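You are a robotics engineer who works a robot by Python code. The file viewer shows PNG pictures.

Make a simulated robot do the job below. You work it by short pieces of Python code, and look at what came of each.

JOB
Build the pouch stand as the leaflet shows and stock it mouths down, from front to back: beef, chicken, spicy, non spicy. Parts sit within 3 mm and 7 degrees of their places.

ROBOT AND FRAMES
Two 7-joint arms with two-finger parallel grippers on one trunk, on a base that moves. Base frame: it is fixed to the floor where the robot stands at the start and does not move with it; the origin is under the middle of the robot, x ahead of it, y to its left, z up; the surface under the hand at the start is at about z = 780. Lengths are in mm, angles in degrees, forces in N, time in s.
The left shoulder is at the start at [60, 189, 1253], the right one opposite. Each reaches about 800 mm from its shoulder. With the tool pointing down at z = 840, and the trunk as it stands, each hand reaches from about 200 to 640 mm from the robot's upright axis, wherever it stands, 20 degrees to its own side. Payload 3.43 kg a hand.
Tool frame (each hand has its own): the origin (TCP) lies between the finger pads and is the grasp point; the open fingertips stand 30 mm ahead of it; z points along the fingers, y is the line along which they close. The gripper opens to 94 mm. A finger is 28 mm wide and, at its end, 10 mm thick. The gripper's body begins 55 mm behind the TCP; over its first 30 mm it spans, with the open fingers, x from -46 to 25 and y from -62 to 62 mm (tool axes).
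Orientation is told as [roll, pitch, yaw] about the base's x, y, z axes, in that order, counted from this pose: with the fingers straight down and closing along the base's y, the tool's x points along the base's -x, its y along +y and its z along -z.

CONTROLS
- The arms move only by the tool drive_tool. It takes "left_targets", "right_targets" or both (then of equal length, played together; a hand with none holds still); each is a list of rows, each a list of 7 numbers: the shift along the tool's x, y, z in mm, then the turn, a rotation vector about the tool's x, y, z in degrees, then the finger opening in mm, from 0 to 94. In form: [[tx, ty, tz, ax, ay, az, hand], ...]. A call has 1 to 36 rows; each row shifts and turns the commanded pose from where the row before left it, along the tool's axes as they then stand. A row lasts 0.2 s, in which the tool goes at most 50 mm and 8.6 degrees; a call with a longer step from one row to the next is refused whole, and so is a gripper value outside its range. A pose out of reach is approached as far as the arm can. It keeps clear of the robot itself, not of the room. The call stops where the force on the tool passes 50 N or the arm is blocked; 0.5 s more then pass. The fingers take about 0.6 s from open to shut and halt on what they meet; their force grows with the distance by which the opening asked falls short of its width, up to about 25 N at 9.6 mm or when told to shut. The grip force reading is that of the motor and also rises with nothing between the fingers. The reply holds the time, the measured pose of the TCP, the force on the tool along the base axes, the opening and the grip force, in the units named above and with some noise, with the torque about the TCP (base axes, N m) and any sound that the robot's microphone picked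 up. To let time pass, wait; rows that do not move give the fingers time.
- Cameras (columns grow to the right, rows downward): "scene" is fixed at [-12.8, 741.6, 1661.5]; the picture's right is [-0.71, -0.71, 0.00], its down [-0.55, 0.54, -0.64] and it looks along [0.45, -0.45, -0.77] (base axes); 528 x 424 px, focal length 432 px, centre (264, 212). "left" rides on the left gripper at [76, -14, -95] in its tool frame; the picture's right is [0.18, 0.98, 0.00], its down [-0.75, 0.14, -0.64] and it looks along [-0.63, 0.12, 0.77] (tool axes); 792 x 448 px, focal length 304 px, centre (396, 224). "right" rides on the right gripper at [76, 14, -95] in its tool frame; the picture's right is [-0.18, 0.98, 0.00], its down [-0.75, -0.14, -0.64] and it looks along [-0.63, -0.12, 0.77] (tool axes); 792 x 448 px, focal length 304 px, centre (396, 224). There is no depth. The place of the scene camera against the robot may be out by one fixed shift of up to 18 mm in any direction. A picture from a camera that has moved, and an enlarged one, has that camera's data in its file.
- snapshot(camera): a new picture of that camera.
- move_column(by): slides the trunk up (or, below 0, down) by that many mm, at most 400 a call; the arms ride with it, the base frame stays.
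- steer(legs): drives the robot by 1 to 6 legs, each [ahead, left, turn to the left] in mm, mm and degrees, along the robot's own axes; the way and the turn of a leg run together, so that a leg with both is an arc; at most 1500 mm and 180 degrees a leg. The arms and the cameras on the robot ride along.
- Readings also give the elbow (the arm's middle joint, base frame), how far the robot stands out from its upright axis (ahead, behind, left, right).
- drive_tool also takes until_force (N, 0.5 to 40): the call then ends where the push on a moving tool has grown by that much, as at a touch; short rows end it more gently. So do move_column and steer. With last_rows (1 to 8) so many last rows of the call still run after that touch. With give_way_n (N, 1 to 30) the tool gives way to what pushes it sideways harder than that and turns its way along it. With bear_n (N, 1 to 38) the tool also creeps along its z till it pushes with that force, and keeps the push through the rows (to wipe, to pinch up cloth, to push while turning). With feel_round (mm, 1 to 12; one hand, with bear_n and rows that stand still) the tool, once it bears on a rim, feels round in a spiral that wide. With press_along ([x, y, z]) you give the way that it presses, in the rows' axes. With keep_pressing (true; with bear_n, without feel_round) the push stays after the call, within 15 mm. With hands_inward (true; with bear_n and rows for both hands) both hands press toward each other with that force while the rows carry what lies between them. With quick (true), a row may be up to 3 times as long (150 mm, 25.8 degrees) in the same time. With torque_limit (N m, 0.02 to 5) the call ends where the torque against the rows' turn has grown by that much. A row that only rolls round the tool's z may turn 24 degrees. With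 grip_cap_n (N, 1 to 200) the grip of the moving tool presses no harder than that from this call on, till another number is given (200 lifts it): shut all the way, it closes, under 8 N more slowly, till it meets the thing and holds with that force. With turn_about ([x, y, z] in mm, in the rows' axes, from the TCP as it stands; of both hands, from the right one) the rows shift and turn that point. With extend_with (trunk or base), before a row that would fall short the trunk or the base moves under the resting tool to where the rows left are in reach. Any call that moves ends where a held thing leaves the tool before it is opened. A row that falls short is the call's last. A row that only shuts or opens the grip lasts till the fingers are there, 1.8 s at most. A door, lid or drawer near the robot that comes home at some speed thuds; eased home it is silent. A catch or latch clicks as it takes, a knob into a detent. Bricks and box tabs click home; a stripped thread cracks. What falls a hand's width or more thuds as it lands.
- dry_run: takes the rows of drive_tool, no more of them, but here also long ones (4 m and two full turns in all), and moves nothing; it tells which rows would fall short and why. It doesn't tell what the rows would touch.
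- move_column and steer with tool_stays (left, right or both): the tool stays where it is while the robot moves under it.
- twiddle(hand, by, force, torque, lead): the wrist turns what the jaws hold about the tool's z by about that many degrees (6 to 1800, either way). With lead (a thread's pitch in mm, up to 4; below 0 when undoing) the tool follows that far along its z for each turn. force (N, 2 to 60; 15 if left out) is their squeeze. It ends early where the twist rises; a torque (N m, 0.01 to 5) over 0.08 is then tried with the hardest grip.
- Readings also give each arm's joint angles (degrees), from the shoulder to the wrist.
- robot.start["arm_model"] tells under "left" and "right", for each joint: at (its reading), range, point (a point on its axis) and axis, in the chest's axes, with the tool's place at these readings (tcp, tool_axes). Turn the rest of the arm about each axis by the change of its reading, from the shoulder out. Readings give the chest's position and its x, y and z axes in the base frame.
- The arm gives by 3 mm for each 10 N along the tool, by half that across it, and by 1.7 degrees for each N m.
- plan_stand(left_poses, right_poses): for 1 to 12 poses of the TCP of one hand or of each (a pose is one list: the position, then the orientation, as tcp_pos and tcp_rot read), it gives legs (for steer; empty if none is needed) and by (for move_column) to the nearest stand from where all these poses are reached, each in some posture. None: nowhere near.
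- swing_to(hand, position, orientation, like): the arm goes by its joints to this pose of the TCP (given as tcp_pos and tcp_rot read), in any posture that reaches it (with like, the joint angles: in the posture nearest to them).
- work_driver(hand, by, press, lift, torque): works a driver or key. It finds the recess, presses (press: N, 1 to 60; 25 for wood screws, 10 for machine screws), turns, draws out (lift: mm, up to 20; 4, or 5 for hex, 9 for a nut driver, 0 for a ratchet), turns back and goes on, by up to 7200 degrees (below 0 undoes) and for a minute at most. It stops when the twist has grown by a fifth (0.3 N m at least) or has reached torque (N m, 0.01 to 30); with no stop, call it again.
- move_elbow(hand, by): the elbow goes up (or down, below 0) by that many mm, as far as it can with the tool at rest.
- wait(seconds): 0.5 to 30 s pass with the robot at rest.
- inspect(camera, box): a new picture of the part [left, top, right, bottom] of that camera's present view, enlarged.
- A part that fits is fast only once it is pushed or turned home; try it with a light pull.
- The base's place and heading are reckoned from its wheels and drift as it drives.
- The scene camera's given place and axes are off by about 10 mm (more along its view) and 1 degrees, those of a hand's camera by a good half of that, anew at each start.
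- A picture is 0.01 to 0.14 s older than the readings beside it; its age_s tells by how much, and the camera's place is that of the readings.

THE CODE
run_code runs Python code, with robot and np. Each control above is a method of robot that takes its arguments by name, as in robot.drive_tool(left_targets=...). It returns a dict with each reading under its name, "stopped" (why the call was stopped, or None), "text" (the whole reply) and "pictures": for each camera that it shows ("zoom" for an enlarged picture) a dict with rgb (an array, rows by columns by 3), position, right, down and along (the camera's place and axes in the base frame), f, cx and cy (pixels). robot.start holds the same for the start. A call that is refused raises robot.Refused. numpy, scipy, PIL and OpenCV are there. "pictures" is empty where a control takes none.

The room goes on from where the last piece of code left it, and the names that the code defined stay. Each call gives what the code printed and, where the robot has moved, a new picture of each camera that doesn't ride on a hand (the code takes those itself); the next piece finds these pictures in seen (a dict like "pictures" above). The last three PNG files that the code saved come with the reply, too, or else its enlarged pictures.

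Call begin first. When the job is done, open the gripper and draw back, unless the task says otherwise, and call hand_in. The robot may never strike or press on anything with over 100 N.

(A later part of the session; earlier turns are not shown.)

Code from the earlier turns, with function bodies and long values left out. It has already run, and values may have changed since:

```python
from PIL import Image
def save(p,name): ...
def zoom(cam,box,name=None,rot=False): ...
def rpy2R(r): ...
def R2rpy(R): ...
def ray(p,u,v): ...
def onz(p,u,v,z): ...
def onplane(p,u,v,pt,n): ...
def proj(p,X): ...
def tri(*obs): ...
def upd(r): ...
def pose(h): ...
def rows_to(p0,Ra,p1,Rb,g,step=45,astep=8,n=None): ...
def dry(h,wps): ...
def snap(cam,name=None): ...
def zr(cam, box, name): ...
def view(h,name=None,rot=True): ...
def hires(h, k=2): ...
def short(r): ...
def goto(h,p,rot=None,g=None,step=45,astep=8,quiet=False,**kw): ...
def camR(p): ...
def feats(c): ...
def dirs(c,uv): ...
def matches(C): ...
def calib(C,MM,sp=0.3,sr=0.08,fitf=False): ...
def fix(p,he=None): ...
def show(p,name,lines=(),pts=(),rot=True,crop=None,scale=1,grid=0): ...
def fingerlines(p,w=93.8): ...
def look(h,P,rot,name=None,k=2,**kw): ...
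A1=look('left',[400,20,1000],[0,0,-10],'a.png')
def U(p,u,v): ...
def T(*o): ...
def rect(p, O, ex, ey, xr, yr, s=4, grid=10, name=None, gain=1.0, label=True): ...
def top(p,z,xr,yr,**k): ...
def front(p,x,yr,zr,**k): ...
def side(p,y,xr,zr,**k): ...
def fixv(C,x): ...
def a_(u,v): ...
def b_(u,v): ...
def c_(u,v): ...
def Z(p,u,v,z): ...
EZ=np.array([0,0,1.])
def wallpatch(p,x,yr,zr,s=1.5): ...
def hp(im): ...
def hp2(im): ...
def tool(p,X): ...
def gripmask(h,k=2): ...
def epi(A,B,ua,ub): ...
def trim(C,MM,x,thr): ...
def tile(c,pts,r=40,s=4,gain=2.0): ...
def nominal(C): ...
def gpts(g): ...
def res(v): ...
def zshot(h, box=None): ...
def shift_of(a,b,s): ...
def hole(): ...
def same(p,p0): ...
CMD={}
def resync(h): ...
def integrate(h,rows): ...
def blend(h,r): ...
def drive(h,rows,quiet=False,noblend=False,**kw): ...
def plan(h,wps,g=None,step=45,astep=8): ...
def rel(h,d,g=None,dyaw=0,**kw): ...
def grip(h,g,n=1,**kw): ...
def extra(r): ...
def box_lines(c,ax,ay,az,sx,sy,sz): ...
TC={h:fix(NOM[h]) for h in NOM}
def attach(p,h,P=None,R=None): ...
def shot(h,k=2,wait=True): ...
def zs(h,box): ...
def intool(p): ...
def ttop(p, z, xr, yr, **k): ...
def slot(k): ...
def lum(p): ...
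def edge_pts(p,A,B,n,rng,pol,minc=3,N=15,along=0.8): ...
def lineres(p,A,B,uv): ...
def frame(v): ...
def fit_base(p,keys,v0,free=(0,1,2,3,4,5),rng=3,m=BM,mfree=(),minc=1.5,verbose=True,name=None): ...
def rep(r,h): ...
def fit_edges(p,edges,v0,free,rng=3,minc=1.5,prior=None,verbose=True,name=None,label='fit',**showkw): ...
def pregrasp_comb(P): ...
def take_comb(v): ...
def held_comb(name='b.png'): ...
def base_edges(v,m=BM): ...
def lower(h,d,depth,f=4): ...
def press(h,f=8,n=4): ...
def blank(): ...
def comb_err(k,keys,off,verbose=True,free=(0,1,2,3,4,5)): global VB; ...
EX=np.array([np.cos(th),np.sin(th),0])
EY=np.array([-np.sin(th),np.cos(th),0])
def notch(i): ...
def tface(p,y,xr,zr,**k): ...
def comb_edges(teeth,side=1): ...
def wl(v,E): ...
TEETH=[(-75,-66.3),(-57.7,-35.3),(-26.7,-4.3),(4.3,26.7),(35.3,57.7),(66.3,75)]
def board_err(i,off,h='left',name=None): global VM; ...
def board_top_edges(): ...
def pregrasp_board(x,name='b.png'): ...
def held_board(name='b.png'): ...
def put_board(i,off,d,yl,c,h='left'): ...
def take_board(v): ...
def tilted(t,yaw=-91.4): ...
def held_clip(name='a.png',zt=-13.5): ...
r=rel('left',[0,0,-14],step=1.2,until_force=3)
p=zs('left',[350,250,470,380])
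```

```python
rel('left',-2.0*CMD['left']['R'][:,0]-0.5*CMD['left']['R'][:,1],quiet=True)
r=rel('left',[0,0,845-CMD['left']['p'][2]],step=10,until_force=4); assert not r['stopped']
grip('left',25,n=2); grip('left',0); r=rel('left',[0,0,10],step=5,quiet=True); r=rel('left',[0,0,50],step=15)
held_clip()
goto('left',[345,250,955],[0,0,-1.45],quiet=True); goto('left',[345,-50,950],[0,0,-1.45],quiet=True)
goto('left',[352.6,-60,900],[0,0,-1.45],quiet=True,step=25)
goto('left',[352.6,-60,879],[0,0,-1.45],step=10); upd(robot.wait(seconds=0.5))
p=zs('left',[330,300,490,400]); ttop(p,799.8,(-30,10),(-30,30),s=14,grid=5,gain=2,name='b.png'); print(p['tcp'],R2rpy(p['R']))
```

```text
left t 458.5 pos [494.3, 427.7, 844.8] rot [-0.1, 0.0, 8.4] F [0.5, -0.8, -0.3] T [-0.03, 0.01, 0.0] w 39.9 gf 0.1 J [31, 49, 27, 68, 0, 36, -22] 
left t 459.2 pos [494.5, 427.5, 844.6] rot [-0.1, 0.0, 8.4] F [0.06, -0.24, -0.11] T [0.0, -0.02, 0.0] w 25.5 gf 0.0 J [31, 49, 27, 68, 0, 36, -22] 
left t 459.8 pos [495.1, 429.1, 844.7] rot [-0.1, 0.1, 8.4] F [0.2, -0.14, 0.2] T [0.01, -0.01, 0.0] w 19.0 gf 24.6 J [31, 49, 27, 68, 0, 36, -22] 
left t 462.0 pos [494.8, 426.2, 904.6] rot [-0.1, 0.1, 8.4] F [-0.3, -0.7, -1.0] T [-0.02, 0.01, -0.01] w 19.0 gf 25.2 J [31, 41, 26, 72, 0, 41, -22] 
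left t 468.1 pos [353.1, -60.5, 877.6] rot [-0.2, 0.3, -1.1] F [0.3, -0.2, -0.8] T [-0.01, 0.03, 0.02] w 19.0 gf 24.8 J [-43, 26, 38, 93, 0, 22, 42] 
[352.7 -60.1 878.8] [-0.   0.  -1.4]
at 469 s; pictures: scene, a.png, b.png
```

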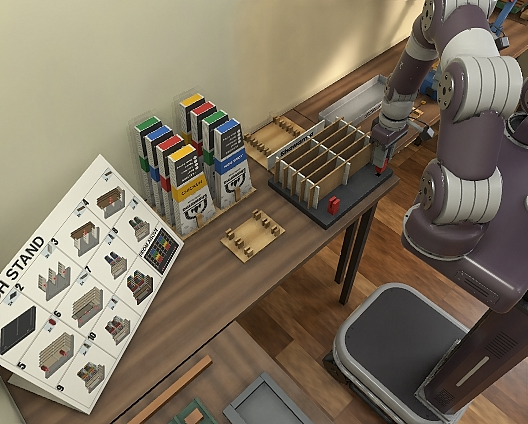

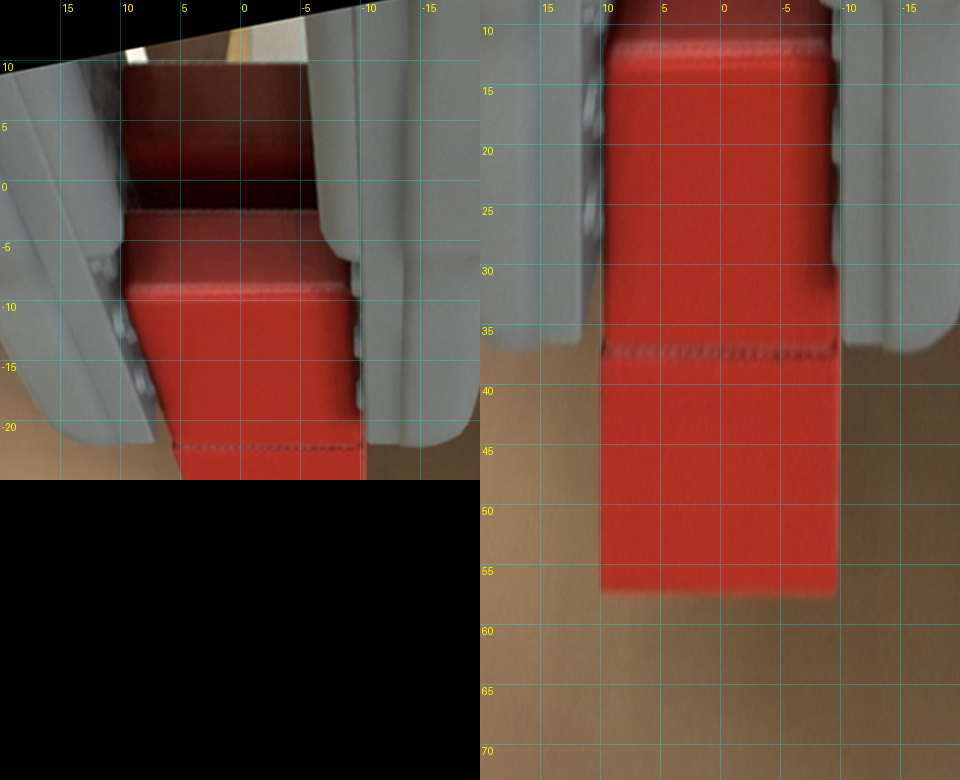

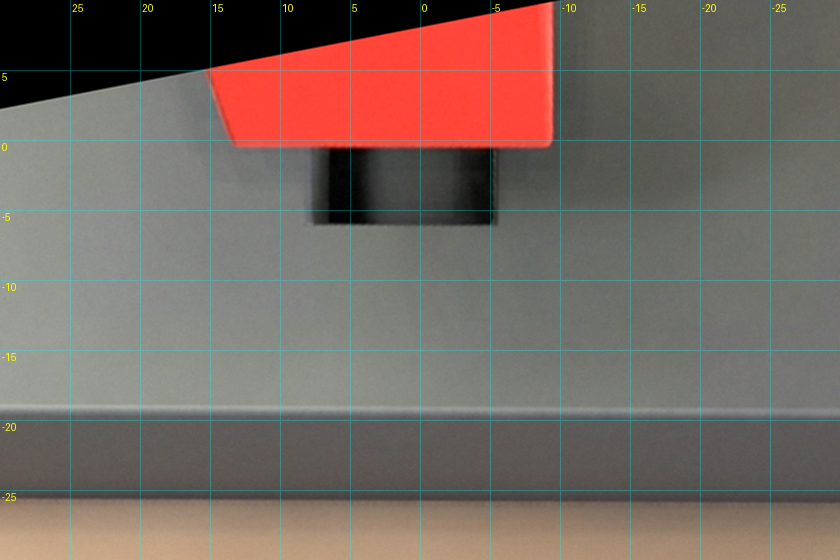

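```python
rel('left',0.2*EX+0.9*EY+[0,0,-8],dyaw=-0.2,step=4,quiet=True); upd(robot.wait(seconds=0.5))
p=zs('left',[330,300,490,400]); ttop(p,799.8,(-30,10),(-30,30),s=14,grid=5,gain=2,name='b.png'); print(p['tcp'],R2rpy(p['R']))
```

```text
[352.9 -59.2 870.8] [-0.   0.  -1.6]
at 470 s; pictures: scene, b.png
```

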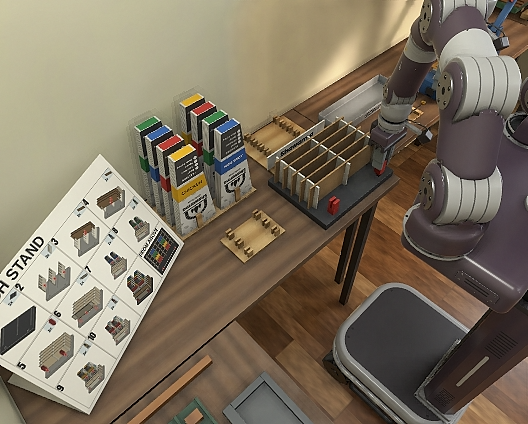

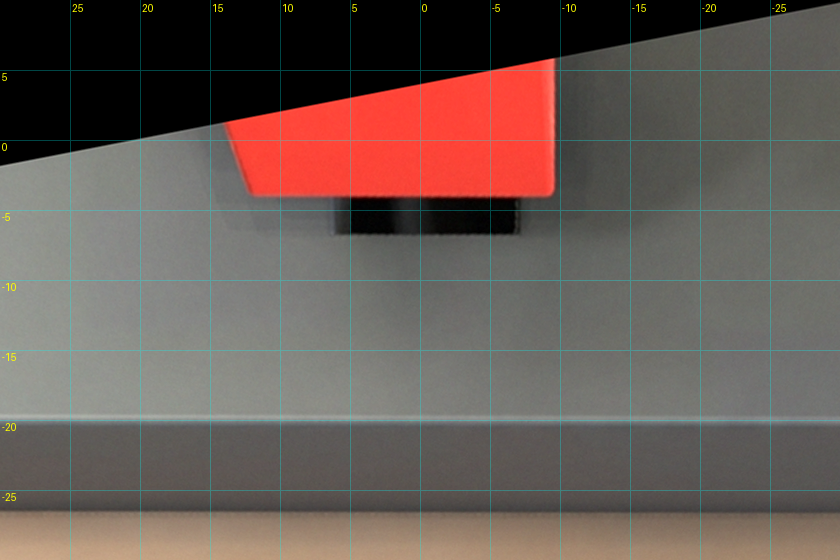

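```python
rel('left',-0.35*EX-0.5*EY+[0,0,-3],step=2,quiet=True)
r=rel('left',[0,0,-14],step=1.2,until_force=3)
if r['left_tcp_pos'][2]<861:
    press('left',f=7); grip('left',25,n=2); grip('left',40,n=2); rel('left',[0,0,60],step=10,quiet=True)
    goto('left',[330,35,945],[0,0,-1.45],g=94); c=shot('left'); show(c,'a.png')
    top(c,845,(335,375),(-80,150),s=6,grid=5,name='b.png',gain=1.3)
```

```text
(resync)
left t 472.0 pos [354.4, -59.5, 865.8] rot [0.0, 0.1, -1.7] F [0.7, 0.0, 0.3] T [-0.03, -0.02, -0.01] w 19.0 gf 25.0 J [-43, 28, 39, 92, 0, 21, 41] STOP stopped in row 3 (left hand): the force on the tool changed by as much as was asked; the c
at 472 s; pictures: scene
```

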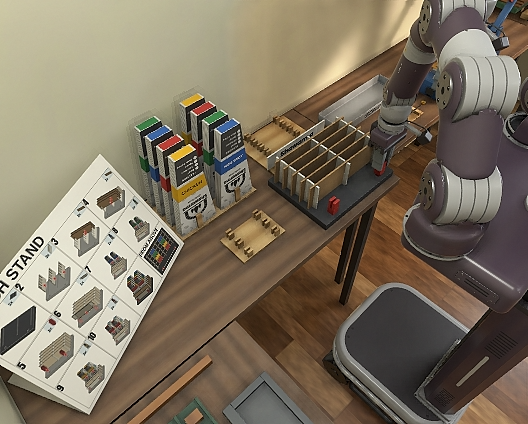

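```python
p=zs('left',[330,300,490,400]); ttop(p,p['tcp'][2]-66,(-30,10),(-30,30),s=14,grid=5,gain=2,name='b.png')
zoom('scene',[365,150,400,185],'a.png');
```

```text
at 472 s; pictures: b.png, a.png
```

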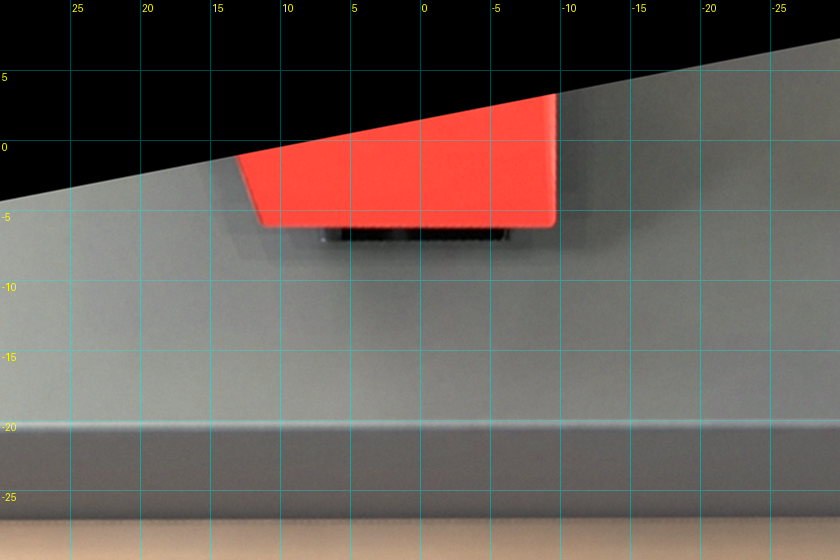

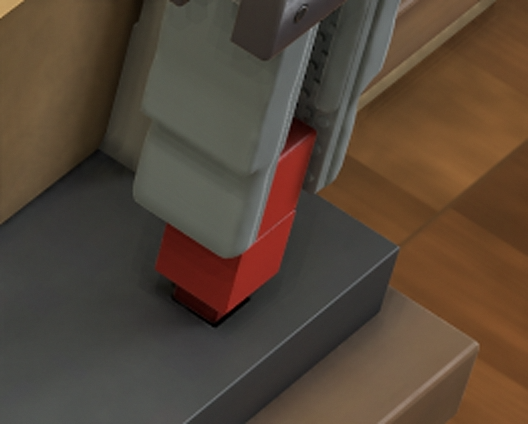

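```python
rel('left',[0,0,2.5],quiet=True); rel('left',-1.0*EX+0.15*EY,quiet=True)
r=rel('left',[0,0,-13],step=1.2,until_force=3)
if r['left_tcp_pos'][2]<861:
    press('left',f=7); grip('left',25,n=2); grip('left',40,n=2); rel('left',[0,0,60],step=10,quiet=True)
    goto('left',[330,35,945],[0,0,-1.45],g=94); c=shot('left'); show(c,'a.png')
    top(c,845,(335,375),(-80,150),s=6,grid=5,name='b.png',gain=1.3)
```

```text
(resync)
left t 474.3 pos [352.5, -59.4, 866.4] rot [0.0, 0.1, -1.7] F [0.3, -0.4, 0.2] T [0.02, -0.02, 0.03] w 19.0 gf 25.3 J [-43, 28, 39, 92, 0, 21, 41] STOP stopped in row 5 (left hand): the force on the tool changed by as much as was asked; the c
at 474 s; pictures: scene
```

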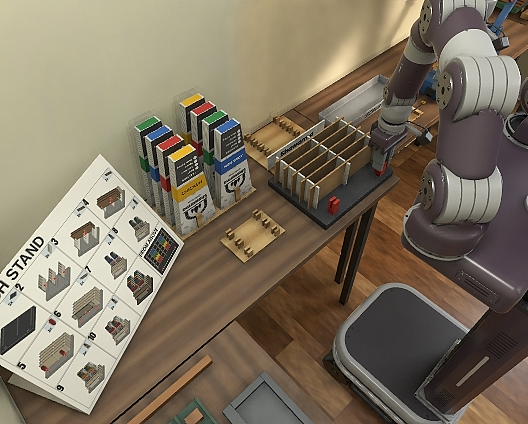

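```python
p=zs('left',[330,300,490,400]); ttop(p,p['tcp'][2]-66,(-30,10),(-30,30),s=14,grid=5,gain=2,name='b.png')
zoom('scene',[365,150,400,185],'a.png');
```

```text
at 474 s; pictures: b.png, a.png
```

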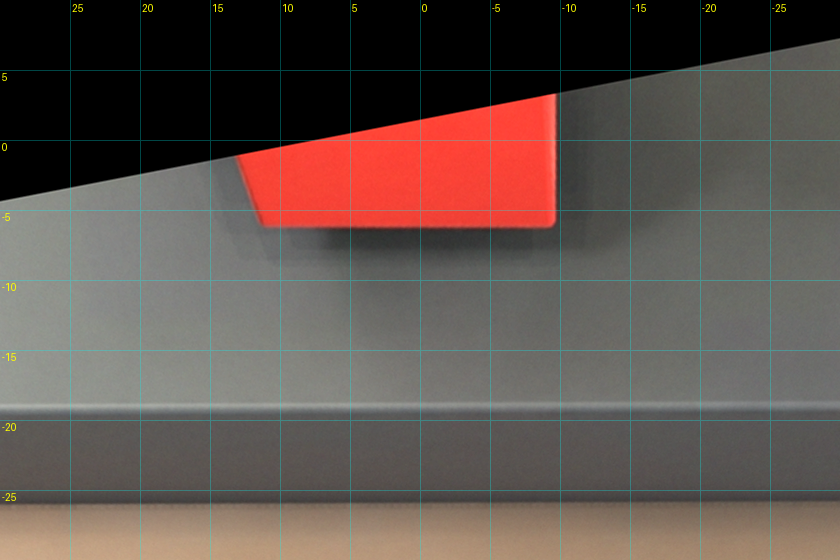

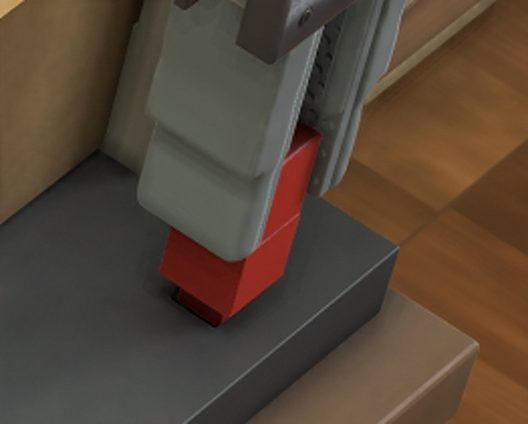

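```python
rel('left',[0,0,2],quiet=True); rel('left',0.5*EX+0.4*EY,quiet=True)
r=drive('left',[[0,0,0,0,0,0,0]]*3,bear_n=6,feel_round=1.5)
p=zs('left',[330,300,490,400]); ttop(p,p['tcp'][2]-58,(-30,10),(-30,30),s=14,grid=5,gain=2,name='b.png')
zoom('scene',[365,150,400,185],'a.png');
```

```text
left t 493.5 pos [353.3, -59.9, 857.9] rot [0.0, 0.0, -2.0] F [-0.41, -0.97, 5.46] T [-0.12, 0.03, 0.01] w 19.0 gf 26.0 J [-43, 29, 39, 92, 0, 20, 41]  the left tool went since the first touch: [-0.4, 0.0, 0.0]
at 493 s; pictures: scene, b.png, a.png
```

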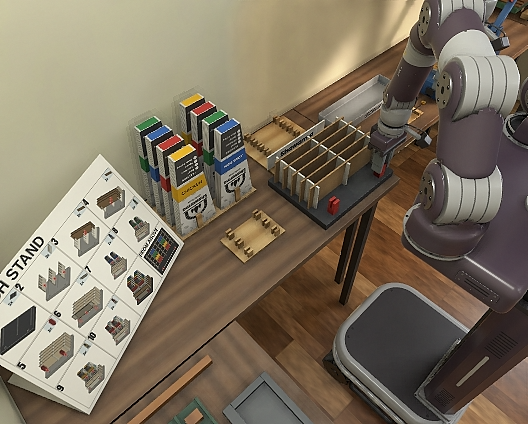

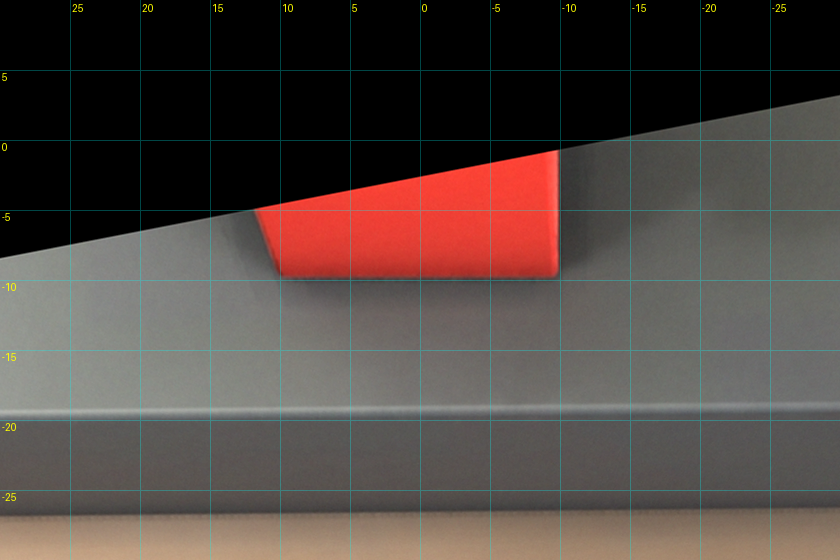

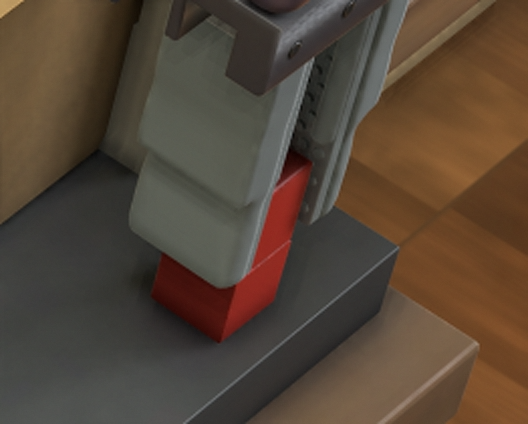

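```python
rel('left',[0.3,0,1.5],dyaw=0.5)
grip('left',25,n=2); grip('left',40,n=2); rel('left',[0,0,60],step=10,quiet=True)
goto('left',[335,35,950],[0,0,-1.45],g=94); c=shot('left'); show(c,'a.png')
v,m=fit_base(c,[('o','l'),('o','r'),('b','r')],[465,33.5,799.8,-1.45],free=(0,1,2,3),rng=3)
top(c,v[2]+45,(335,375),(-80,150),s=6,grid=5,name='b.png',gain=1.3);
```

```text
left t 493.9 pos [353.4, -59.5, 857.9] rot [-0.2, 0.0, -1.3] F [-0.6, -3.0, 2.1] T [-0.16, 0.0, -0.05] w 19.0 gf 24.9 J [-43, 29, 40, 92, 1, 19, 41] 
left t 494.9 pos [353.5, -57.9, 856.4] rot [0.0, 0.4, -1.2] F [-0.31, -0.8, 0.31] T [-0.04, 0.04, 0.01] w 25.4 gf 0.0 J [-43, 29, 39, 92, 0, 20, 42] 
left t 495.7 pos [353.1, -57.8, 856.4] rot [-0.1, 0.2, -1.2] F [-0.01, -0.05, 0.14] T [0.02, 0.0, 0.01] w 40.2 gf 0.0 J [-43, 29, 40, 92, 1, 19, 41] 
left t 498.6 pos [331.8, 36.2, 948.6] rot [0.0, 0.1, -1.2] F [-0.1, -0.2, -0.4] T [-0.03, 0.02, -0.02] w 94.2 gf 0.0 J [-32, 5, 39, 113, 0, 23, 31] 
base [466.34  30.05 800.33  -1.64   0.     0.  ] {} ol:3/0.1 or:9/0.1 br:15/-0.0
at 499 s; pictures: scene, a.png, b.png
```

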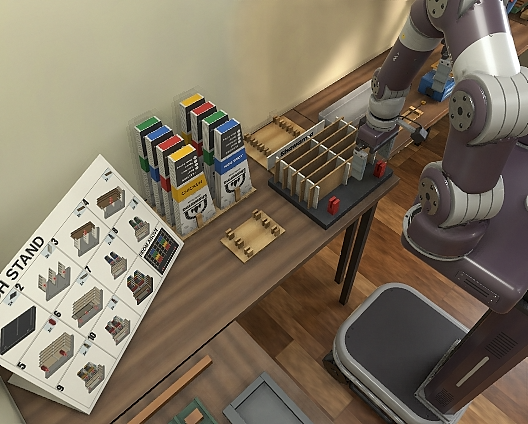

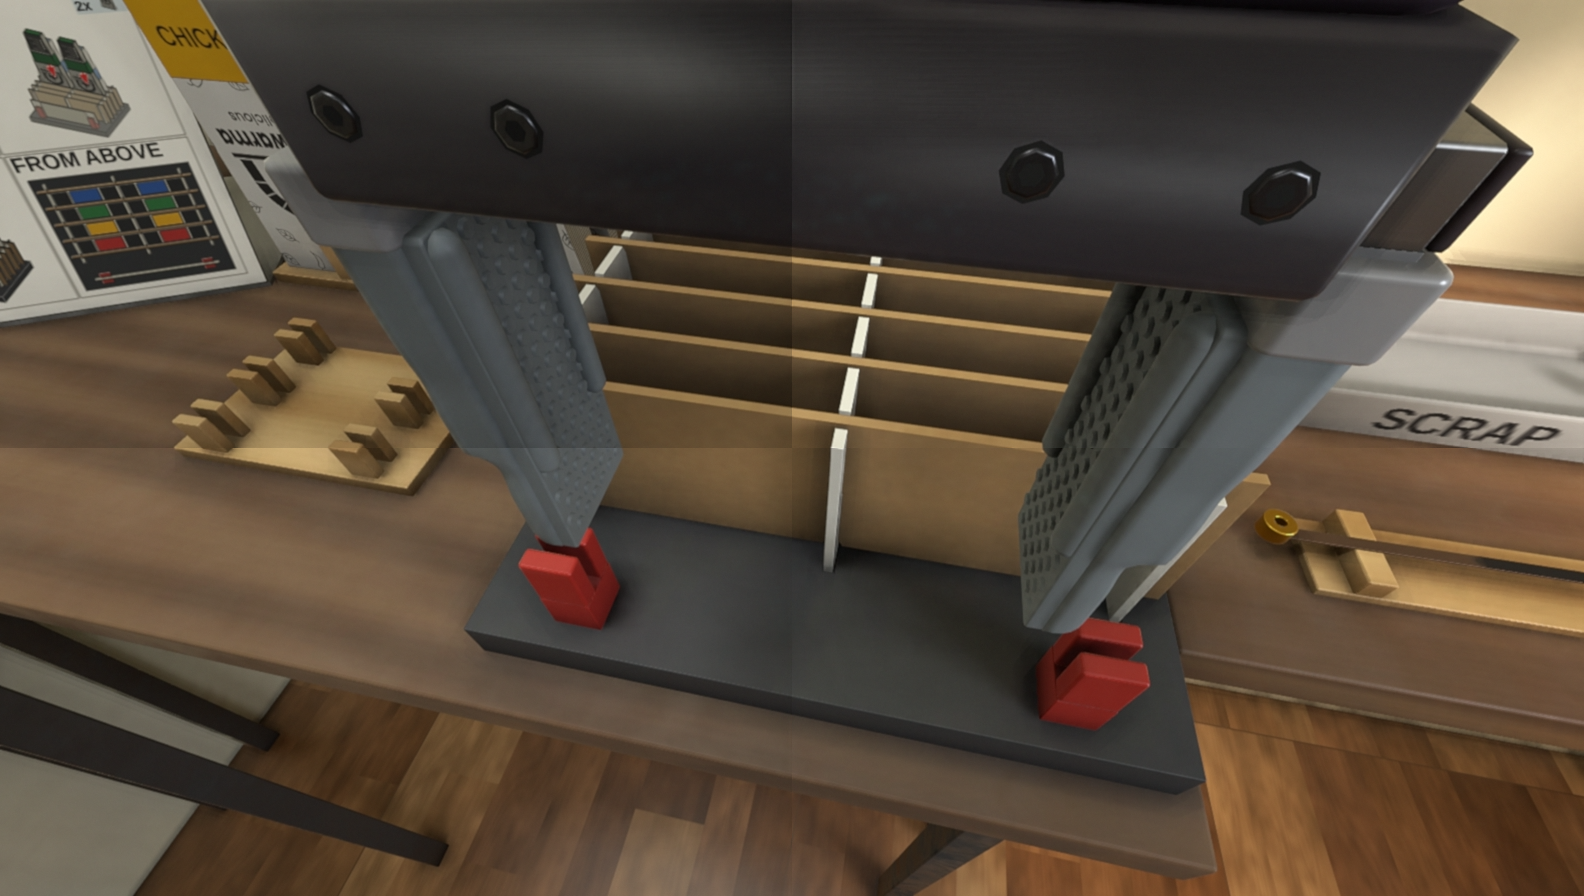

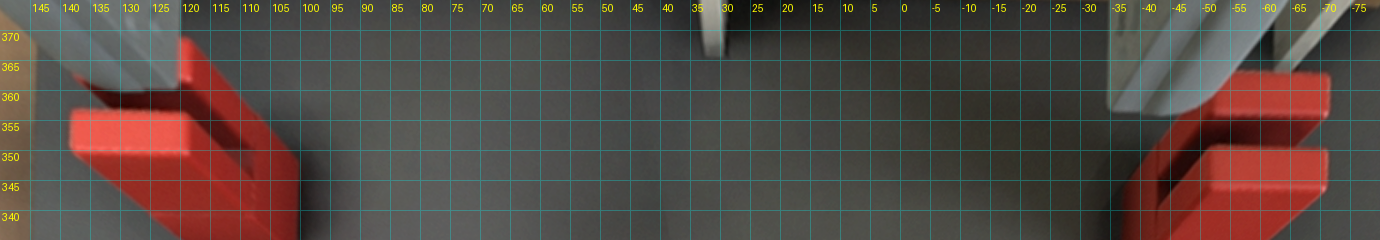

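```python
goto('left',[380,35,985],[0,0,-30],g=16,quiet=True)
r=upd(robot.move_column(by=60,tool_stays='left')); resync('left'); resync('right')
goto('left',[480,35,980],[0,0,-91.4],quiet=True)
goto('left',[574,34,950],[0,0,-91.4],quiet=True)
goto('left',[574,34,920],[0,0,-91.4],step=15)
c=shot('left'); show(c,'a.png',scale=0.7); v=fit_edges(c,board_top_edges(),[574,34,852,-91.4],(0,3),rng=3,label='sign'); print(c['tcp'],R2rpy(c['R']))
ttop(c,852,(-70,130),(-45,35),s=5,grid=5,name='b.png');
```

```text
left t 506.2 pos [573.9, 33.9, 919.3] rot [-0.2, 0.2, -91.5] F [0.2, 0.1, 0.8] T [-0.01, -0.01, 0.0] w 15.9 gf 0.1 J [-18, 56, 20, 59, 0, 45, -73] 
sign [574.42  34.   852.   -91.51   0.     0.  ] 0:15/0.2 1:15/-0.2
[574.   34.  919.8] [ -0.    0.1 -91.4]
at 507 s; pictures: scene, a.png, b.png
```

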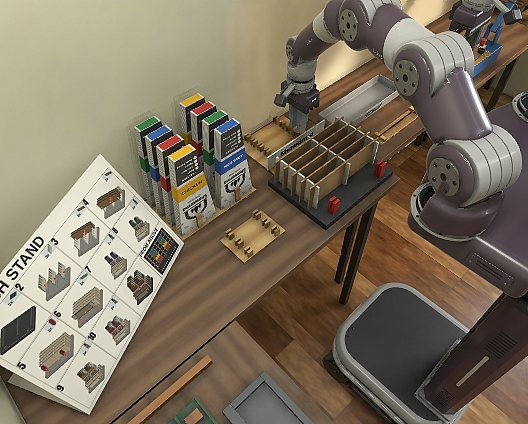

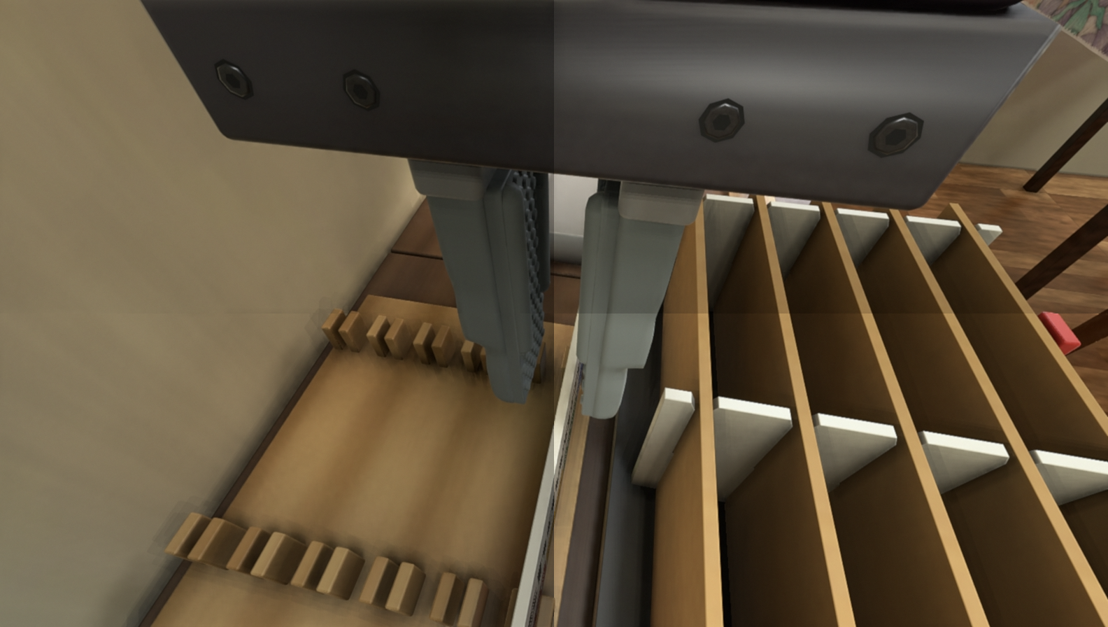

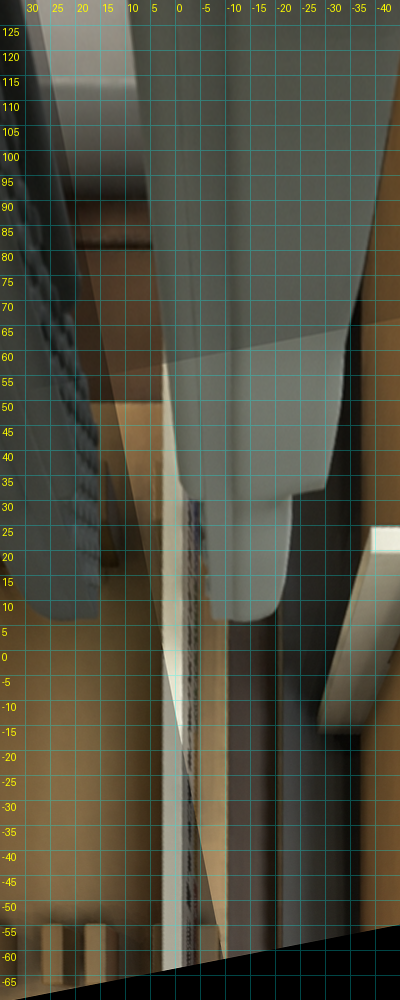

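```python
goto('left',[v[0],33.5,900],[0,0,v[3]],noblend=True,quiet=True)
r=rel('left',[0,0,854-900],step=8,until_force=5); assert not r['stopped']
grip('left',0); r=rel('left',[0,0,8],step=4,quiet=True); r=rel('left',[0,0,32],step=8); assert 6<r['left_gripper_width']<9
rel('left',[0,0,75],step=20,quiet=True)
goto('left',[356,35,968],[0,0,-91.5],step=30)
goto('left',[355.5,35,925],[0,0,-91.5],step=15)
c=shot('left'); show(c,'a.png')
p=zs('left',[340,250,460,448])
b=ttop(p,p['tcp'][2]-2,(-70,10),(-10,10),s=11,grid=5,gain=1.0); d=ttop(p,p['tcp'][2]-70,(-70,10),(-15,10),s=11,grid=5,gain=1.0)
Image.fromarray(np.hstack([b,d])).save('b.png'); zoom('scene',[305,130,405,225],'c.png');
```

```text
left t 510.4 pos [575.8, 32.8, 853.3] rot [0.0, -0.1, -91.4] F [-0.1, -0.1, 0.7] T [0.0, -0.01, 0.01] w 15.9 gf 0.0 J [-18, 66, 20, 53, 0, 41, -74] 
left t 510.9 pos [575.5, 32.3, 853.0] rot [0.0, -0.1, -91.4] F [0.52, 0.39, 0.7] T [0.03, -0.01, -0.02] w 7.6 gf 25.0 J [-18, 66, 20, 53, 0, 41, -73] 
left t 513.1 pos [574.3, 31.4, 894.5] rot [0.0, -0.1, -91.4] F [-0.2, -0.3, -0.5] T [-0.01, -0.02, 0.02] w 7.6 gf 24.6 J [-18, 59, 21, 57, 0, 43, -73] 
left t 516.6 pos [355.6, 33.6, 967.2] rot [-0.1, -0.1, -91.4] F [0.8, 0.1, -0.1] T [-0.03, 0.01, 0.0] w 7.6 gf 25.0 J [-30, 14, 41, 107, 0, 19, -61] 
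left t 517.8 pos [354.0, 33.5, 924.4] rot [0.0, -0.1, -91.4] F [0.3, -0.8, -1.0] T [0.01, -0.02, -0.01] w 7.6 gf 25.1 J [-30, 20, 44, 103, 0, 13, -61]
at 518 s; pictures: scene, a.png, b.png, c.png
```

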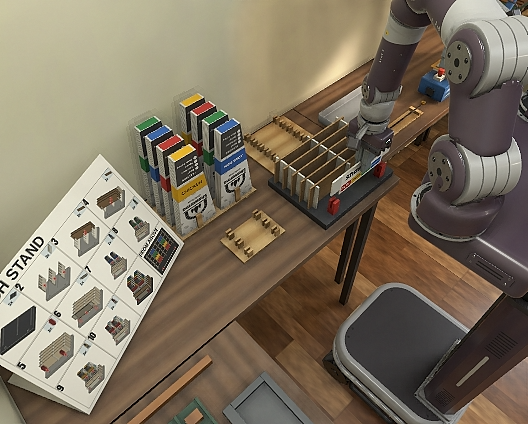

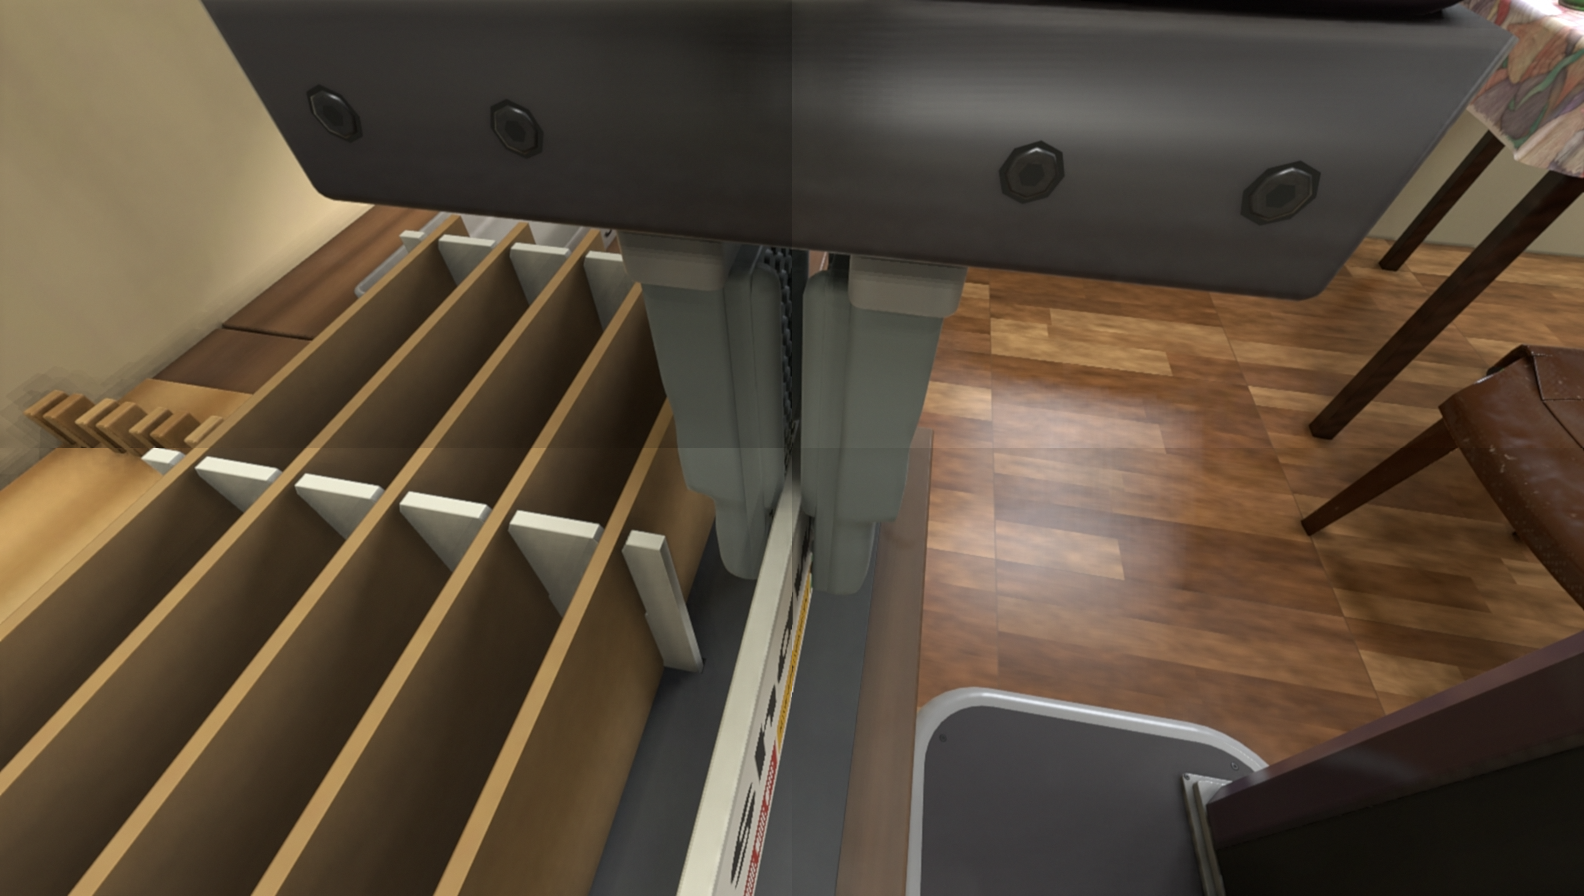

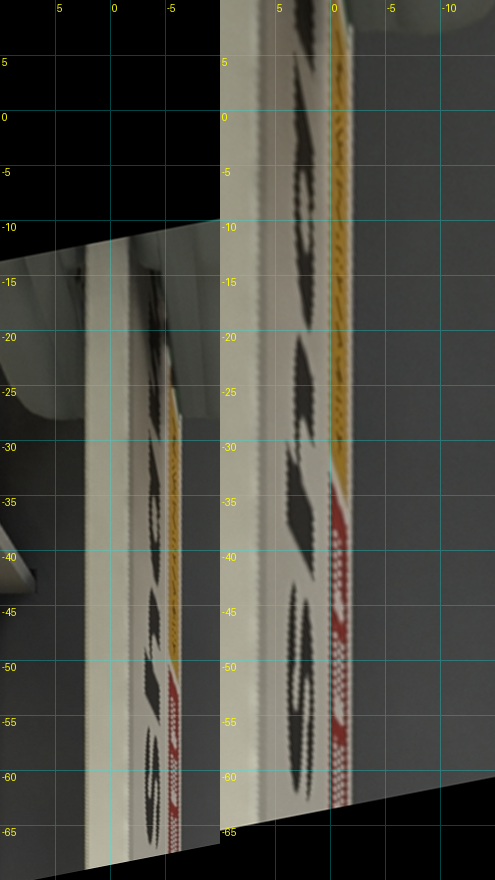

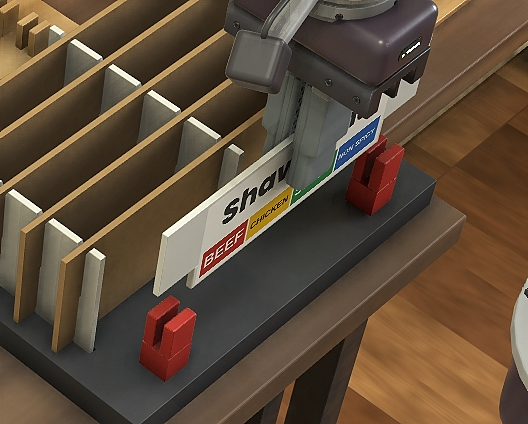

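```python
q=attach(A1,'left',A1['tcp'],A1['R'])
rect(q,[572.6,33.5,0],-EY,EZ,(-120,120),(860,775),s=6,grid=10,name='a.png')
def sign_err():
    c=shot('left')
    ve=fit_edges(c,[((-130.2,-45,0),(-130.2,55,0),(-1,0,0),1)],[465.3,33,799.8,-1.45],(0,3),rng=2.5,label='edge',minc=1.0)
    vm=fit_edges(c,comb_edges(TEETH[:4]),[465,32.5,880,-1.45],(0,1,2,3),rng=2.5,label='mid',verbose=False)
    vb=fit_edges(c,[((-50,2,0),(60,2,0),(0,1,0),-1),((-50,-2,0),(60,-2,0),(0,1,0),1)],[403,34,vm[2],-91.45],(0,3),rng=2,label='board')
    with np.printoptions(precision=2): print('mid',vm[:4],'cmd',c['tcp'],R2rpy(c['R']))
    return c,ve,vm
c,ve,vm=sign_err()
ttop(c,vm[2]-80.3,(-62,140),(-35,10),s=6,grid=5,gain=1.6,name='b.png');
```

```text
edge [464.34  33.   799.8   -1.99   0.     0.  ] 0:15/-0.0
board [403.3   34.   880.51 -91.53   0.     0.  ] 0:14/-0.2 1:13/0.2
mid [464.92  32.37 880.51  -1.71] cmd [355.25  34.75 924.9 ] [  0.    -0.02 -91.48]
at 519 s; pictures: scene, a.png, b.png
```

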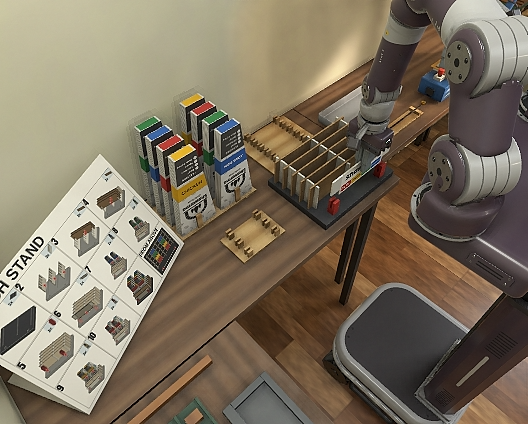

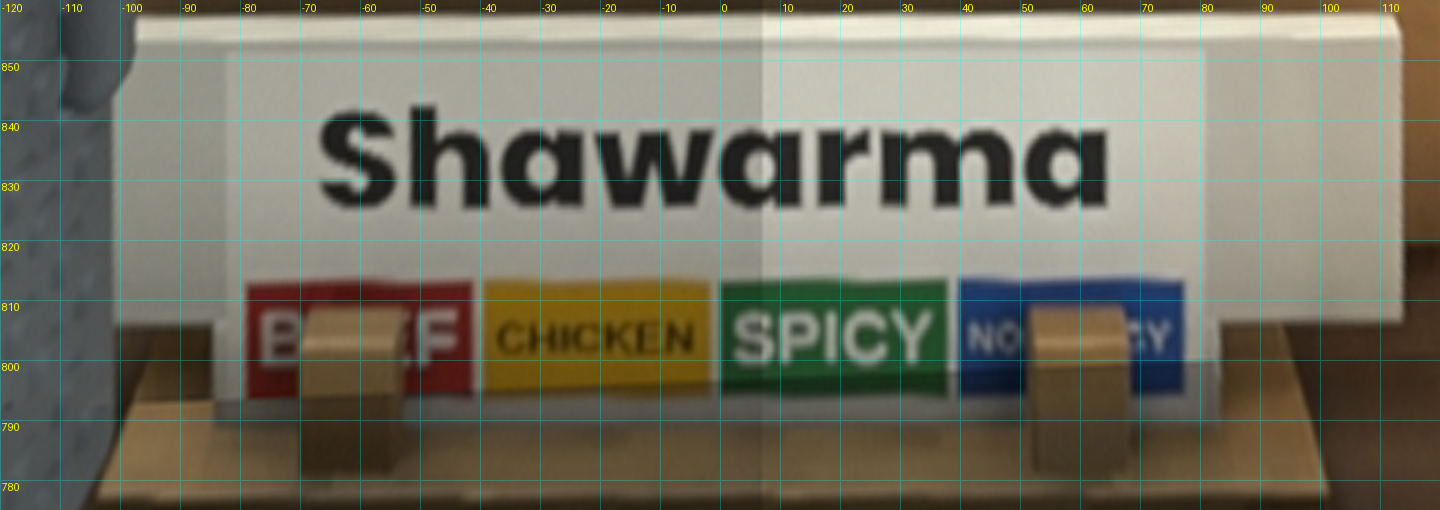

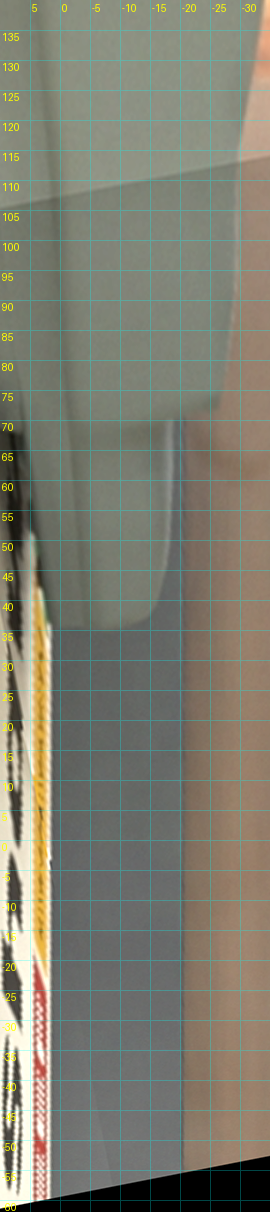

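```python
def chroma(c):
    q=dict(c); f=c['rgb'].astype(np.float32); q['_g']=200*(f[...,0]-f[...,2])/(f.sum(2)+10); q['_gid']=id(q['rgb']); return q
def sign_err():
    c=shot('left')
    vm=fit_edges(c,comb_edges(TEETH[:3]),[465,32.5,880,-1.45],(0,1,2,3),rng=2.5,label='mid',verbose=False)
    ve=fit_edges(chroma(c),[((-130.2,-50,0),(-130.2,50,0),(-1,0,0),1)],[465.3,33,vm[2]-80.3,-1.45],(0,3),rng=2.5,label='edge',minc=0.8)
    vb=fit_edges(c,[((-50,2,0),(30,2,0),(0,1,0),-1),((-50,-2,0),(30,-2,0),(0,1,0),1)],[403,34,vm[2],-91.45],(0,3),rng=2,label='board')
    o,R=frame(ve); x=(o+R@[-110.15,0,0])[0]; o2,R2=frame([*vm[:3],-1.45]); y=(o2+R2@[-110,0,0])[1]
    d=np.array([x,y,vm[2]-35.3])-(c['tcp']+c['R']@[-1.4,0.12,49.5])
    with np.printoptions(precision=2): print('mid',vm[:4],'cmd',c['tcp'],R2rpy(c['R']),'err',d)
    return c,d
print(TC['left']['position'])
rel('left',[-0.3,1.7,-8],step=4,quiet=True)
c,d=sign_err(); zoom('scene',[318,180,358,222],'a.png'); zoom('scene',[362,145,402,187],'b.png');
```

```text
[ 72.7 -12.2 -84.6]
edge [465.1   33.   800.51  -1.62   0.     0.  ] 0:15/-0.0
board [403.48  34.   880.81 -91.57   0.     0.  ] 0:15/-0.2 1:15/-0.0
mid [465.12  32.83 880.81  -1.71] cmd [354.95  36.45 916.9 ] [  0.    -0.02 -91.48] err [ -0.04   0.58 -21.89]
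at 520 s; pictures: scene, a.png, b.png
```

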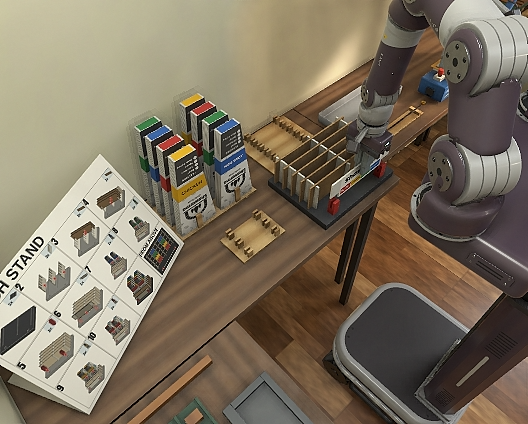

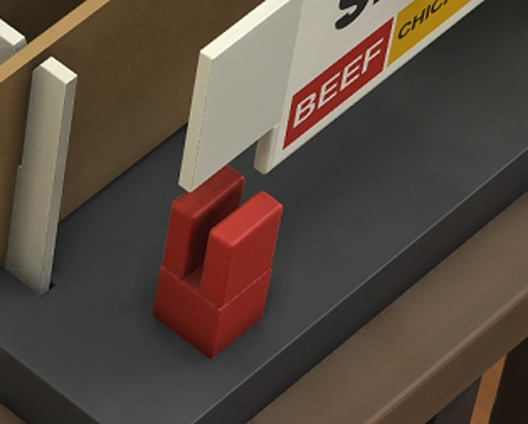

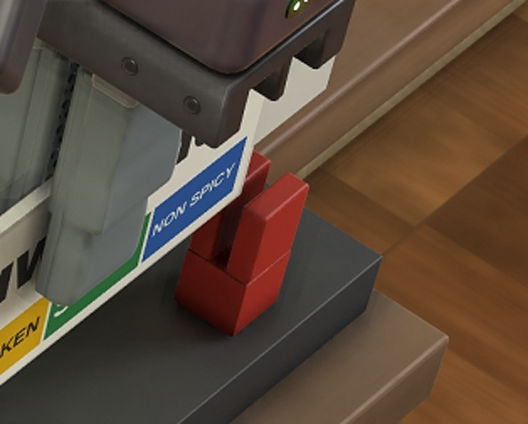

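```python
r=rel('left',[d[0],0.2,-18],dyaw=-0.22,step=2,until_force=3)
c,d=sign_err(); zoom('scene',[318,180,358,222],'a.png'); zoom('scene',[362,145,402,187],'b.png');
```

```text
left t 522.7 pos [355.7, 35.0, 898.1] rot [0.0, -0.1, -91.4] F [-0.9, -0.3, -1.3] T [0.02, 0.01, 0.01] w 7.6 gf 25.4 J [-30, 25, 46, 100, 1, 9, -62] 
edge [464.    33.   800.1   -1.83   0.     0.  ] 0:15/-0.0
board [402.37  34.   880.4  -91.81   0.     0.  ] 0:15/-0.2 1:15/0.2
mid [464.    32.31 880.4   -1.86] cmd [354.91  36.65 898.9 ] [  0.    -0.02 -91.7 ] err [-1.08 -0.14 -4.3 ]
at 523 s; pictures: scene, a.png, b.png
```

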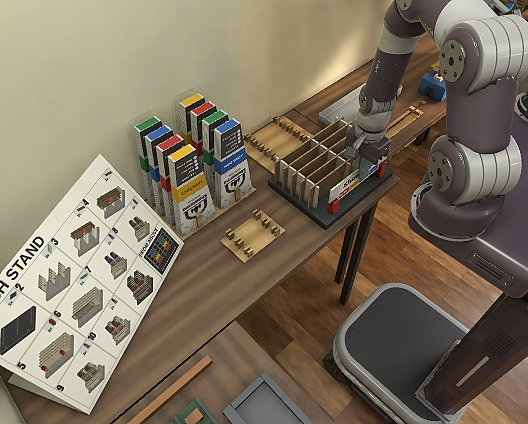

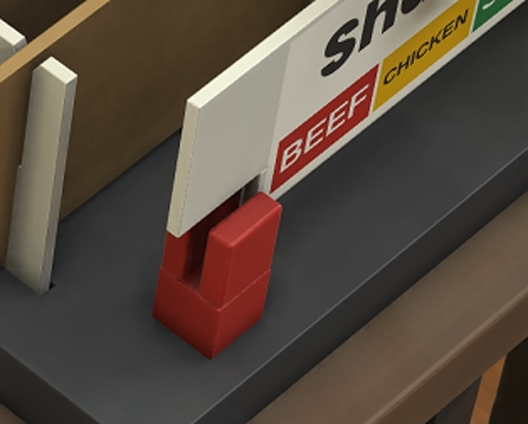

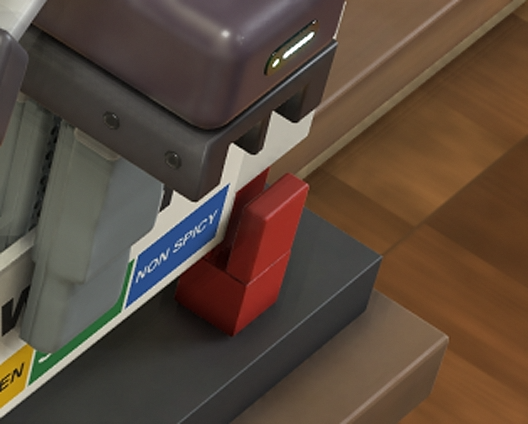

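```python
r=rel('left',[-1.0,-0.3,-2],dyaw=-0.2,quiet=True)
c,d=sign_err(); zoom('scene',[318,180,358,222],'a.png');
```

```text
edge [464.34  33.   800.02  -1.56   0.     0.  ] 0:15/-0.0
board [402.59  34.   880.32 -91.5    0.     0.  ] 0:15/-0.2 1:15/0.1
mid [464.23  32.42 880.32  -1.63] cmd [353.91  36.35 896.9 ] [  0.    -0.02 -91.9 ] err [ 0.25  0.27 -2.38]
at 524 s; pictures: scene, a.png
```

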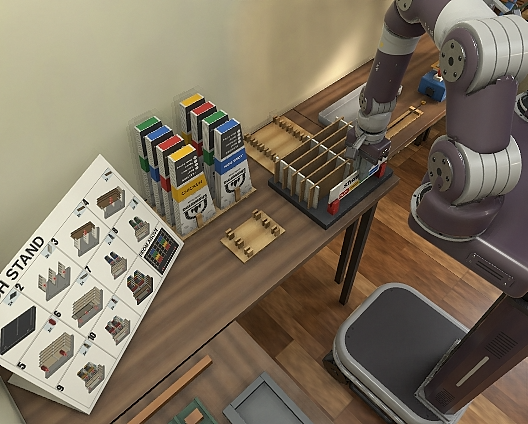

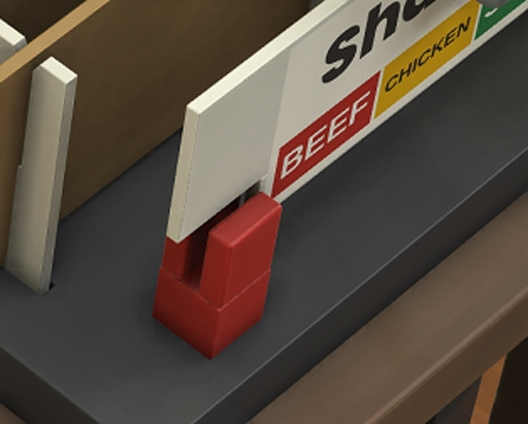

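```python
z0=CMD['left']['p'][2]+d[2]
r=rel('left',[0,0,-31],step=1.5,until_force=3); print('sunk',z0-r['left_tcp_pos'][2])
zoom('scene',[318,180,358,222],'a.png'); zoom('scene',[305,130,405,225],'b.png');
```

```text
(resync)
left t 528.9 pos [353.7, 35.2, 868.1] rot [-0.1, -0.1, -92.0] F [-0.1, -0.2, -0.2] T [-0.01, -0.02, -0.02] w 7.6 gf 25.4 J [-30, 30, 47, 97, 1, 6, -62] STOP stopped in row 20 (left hand): the force on the tool changed by as much as was asked; the 
sunk 26.41520252724399
at 529 s; pictures: scene, a.png, b.png
```

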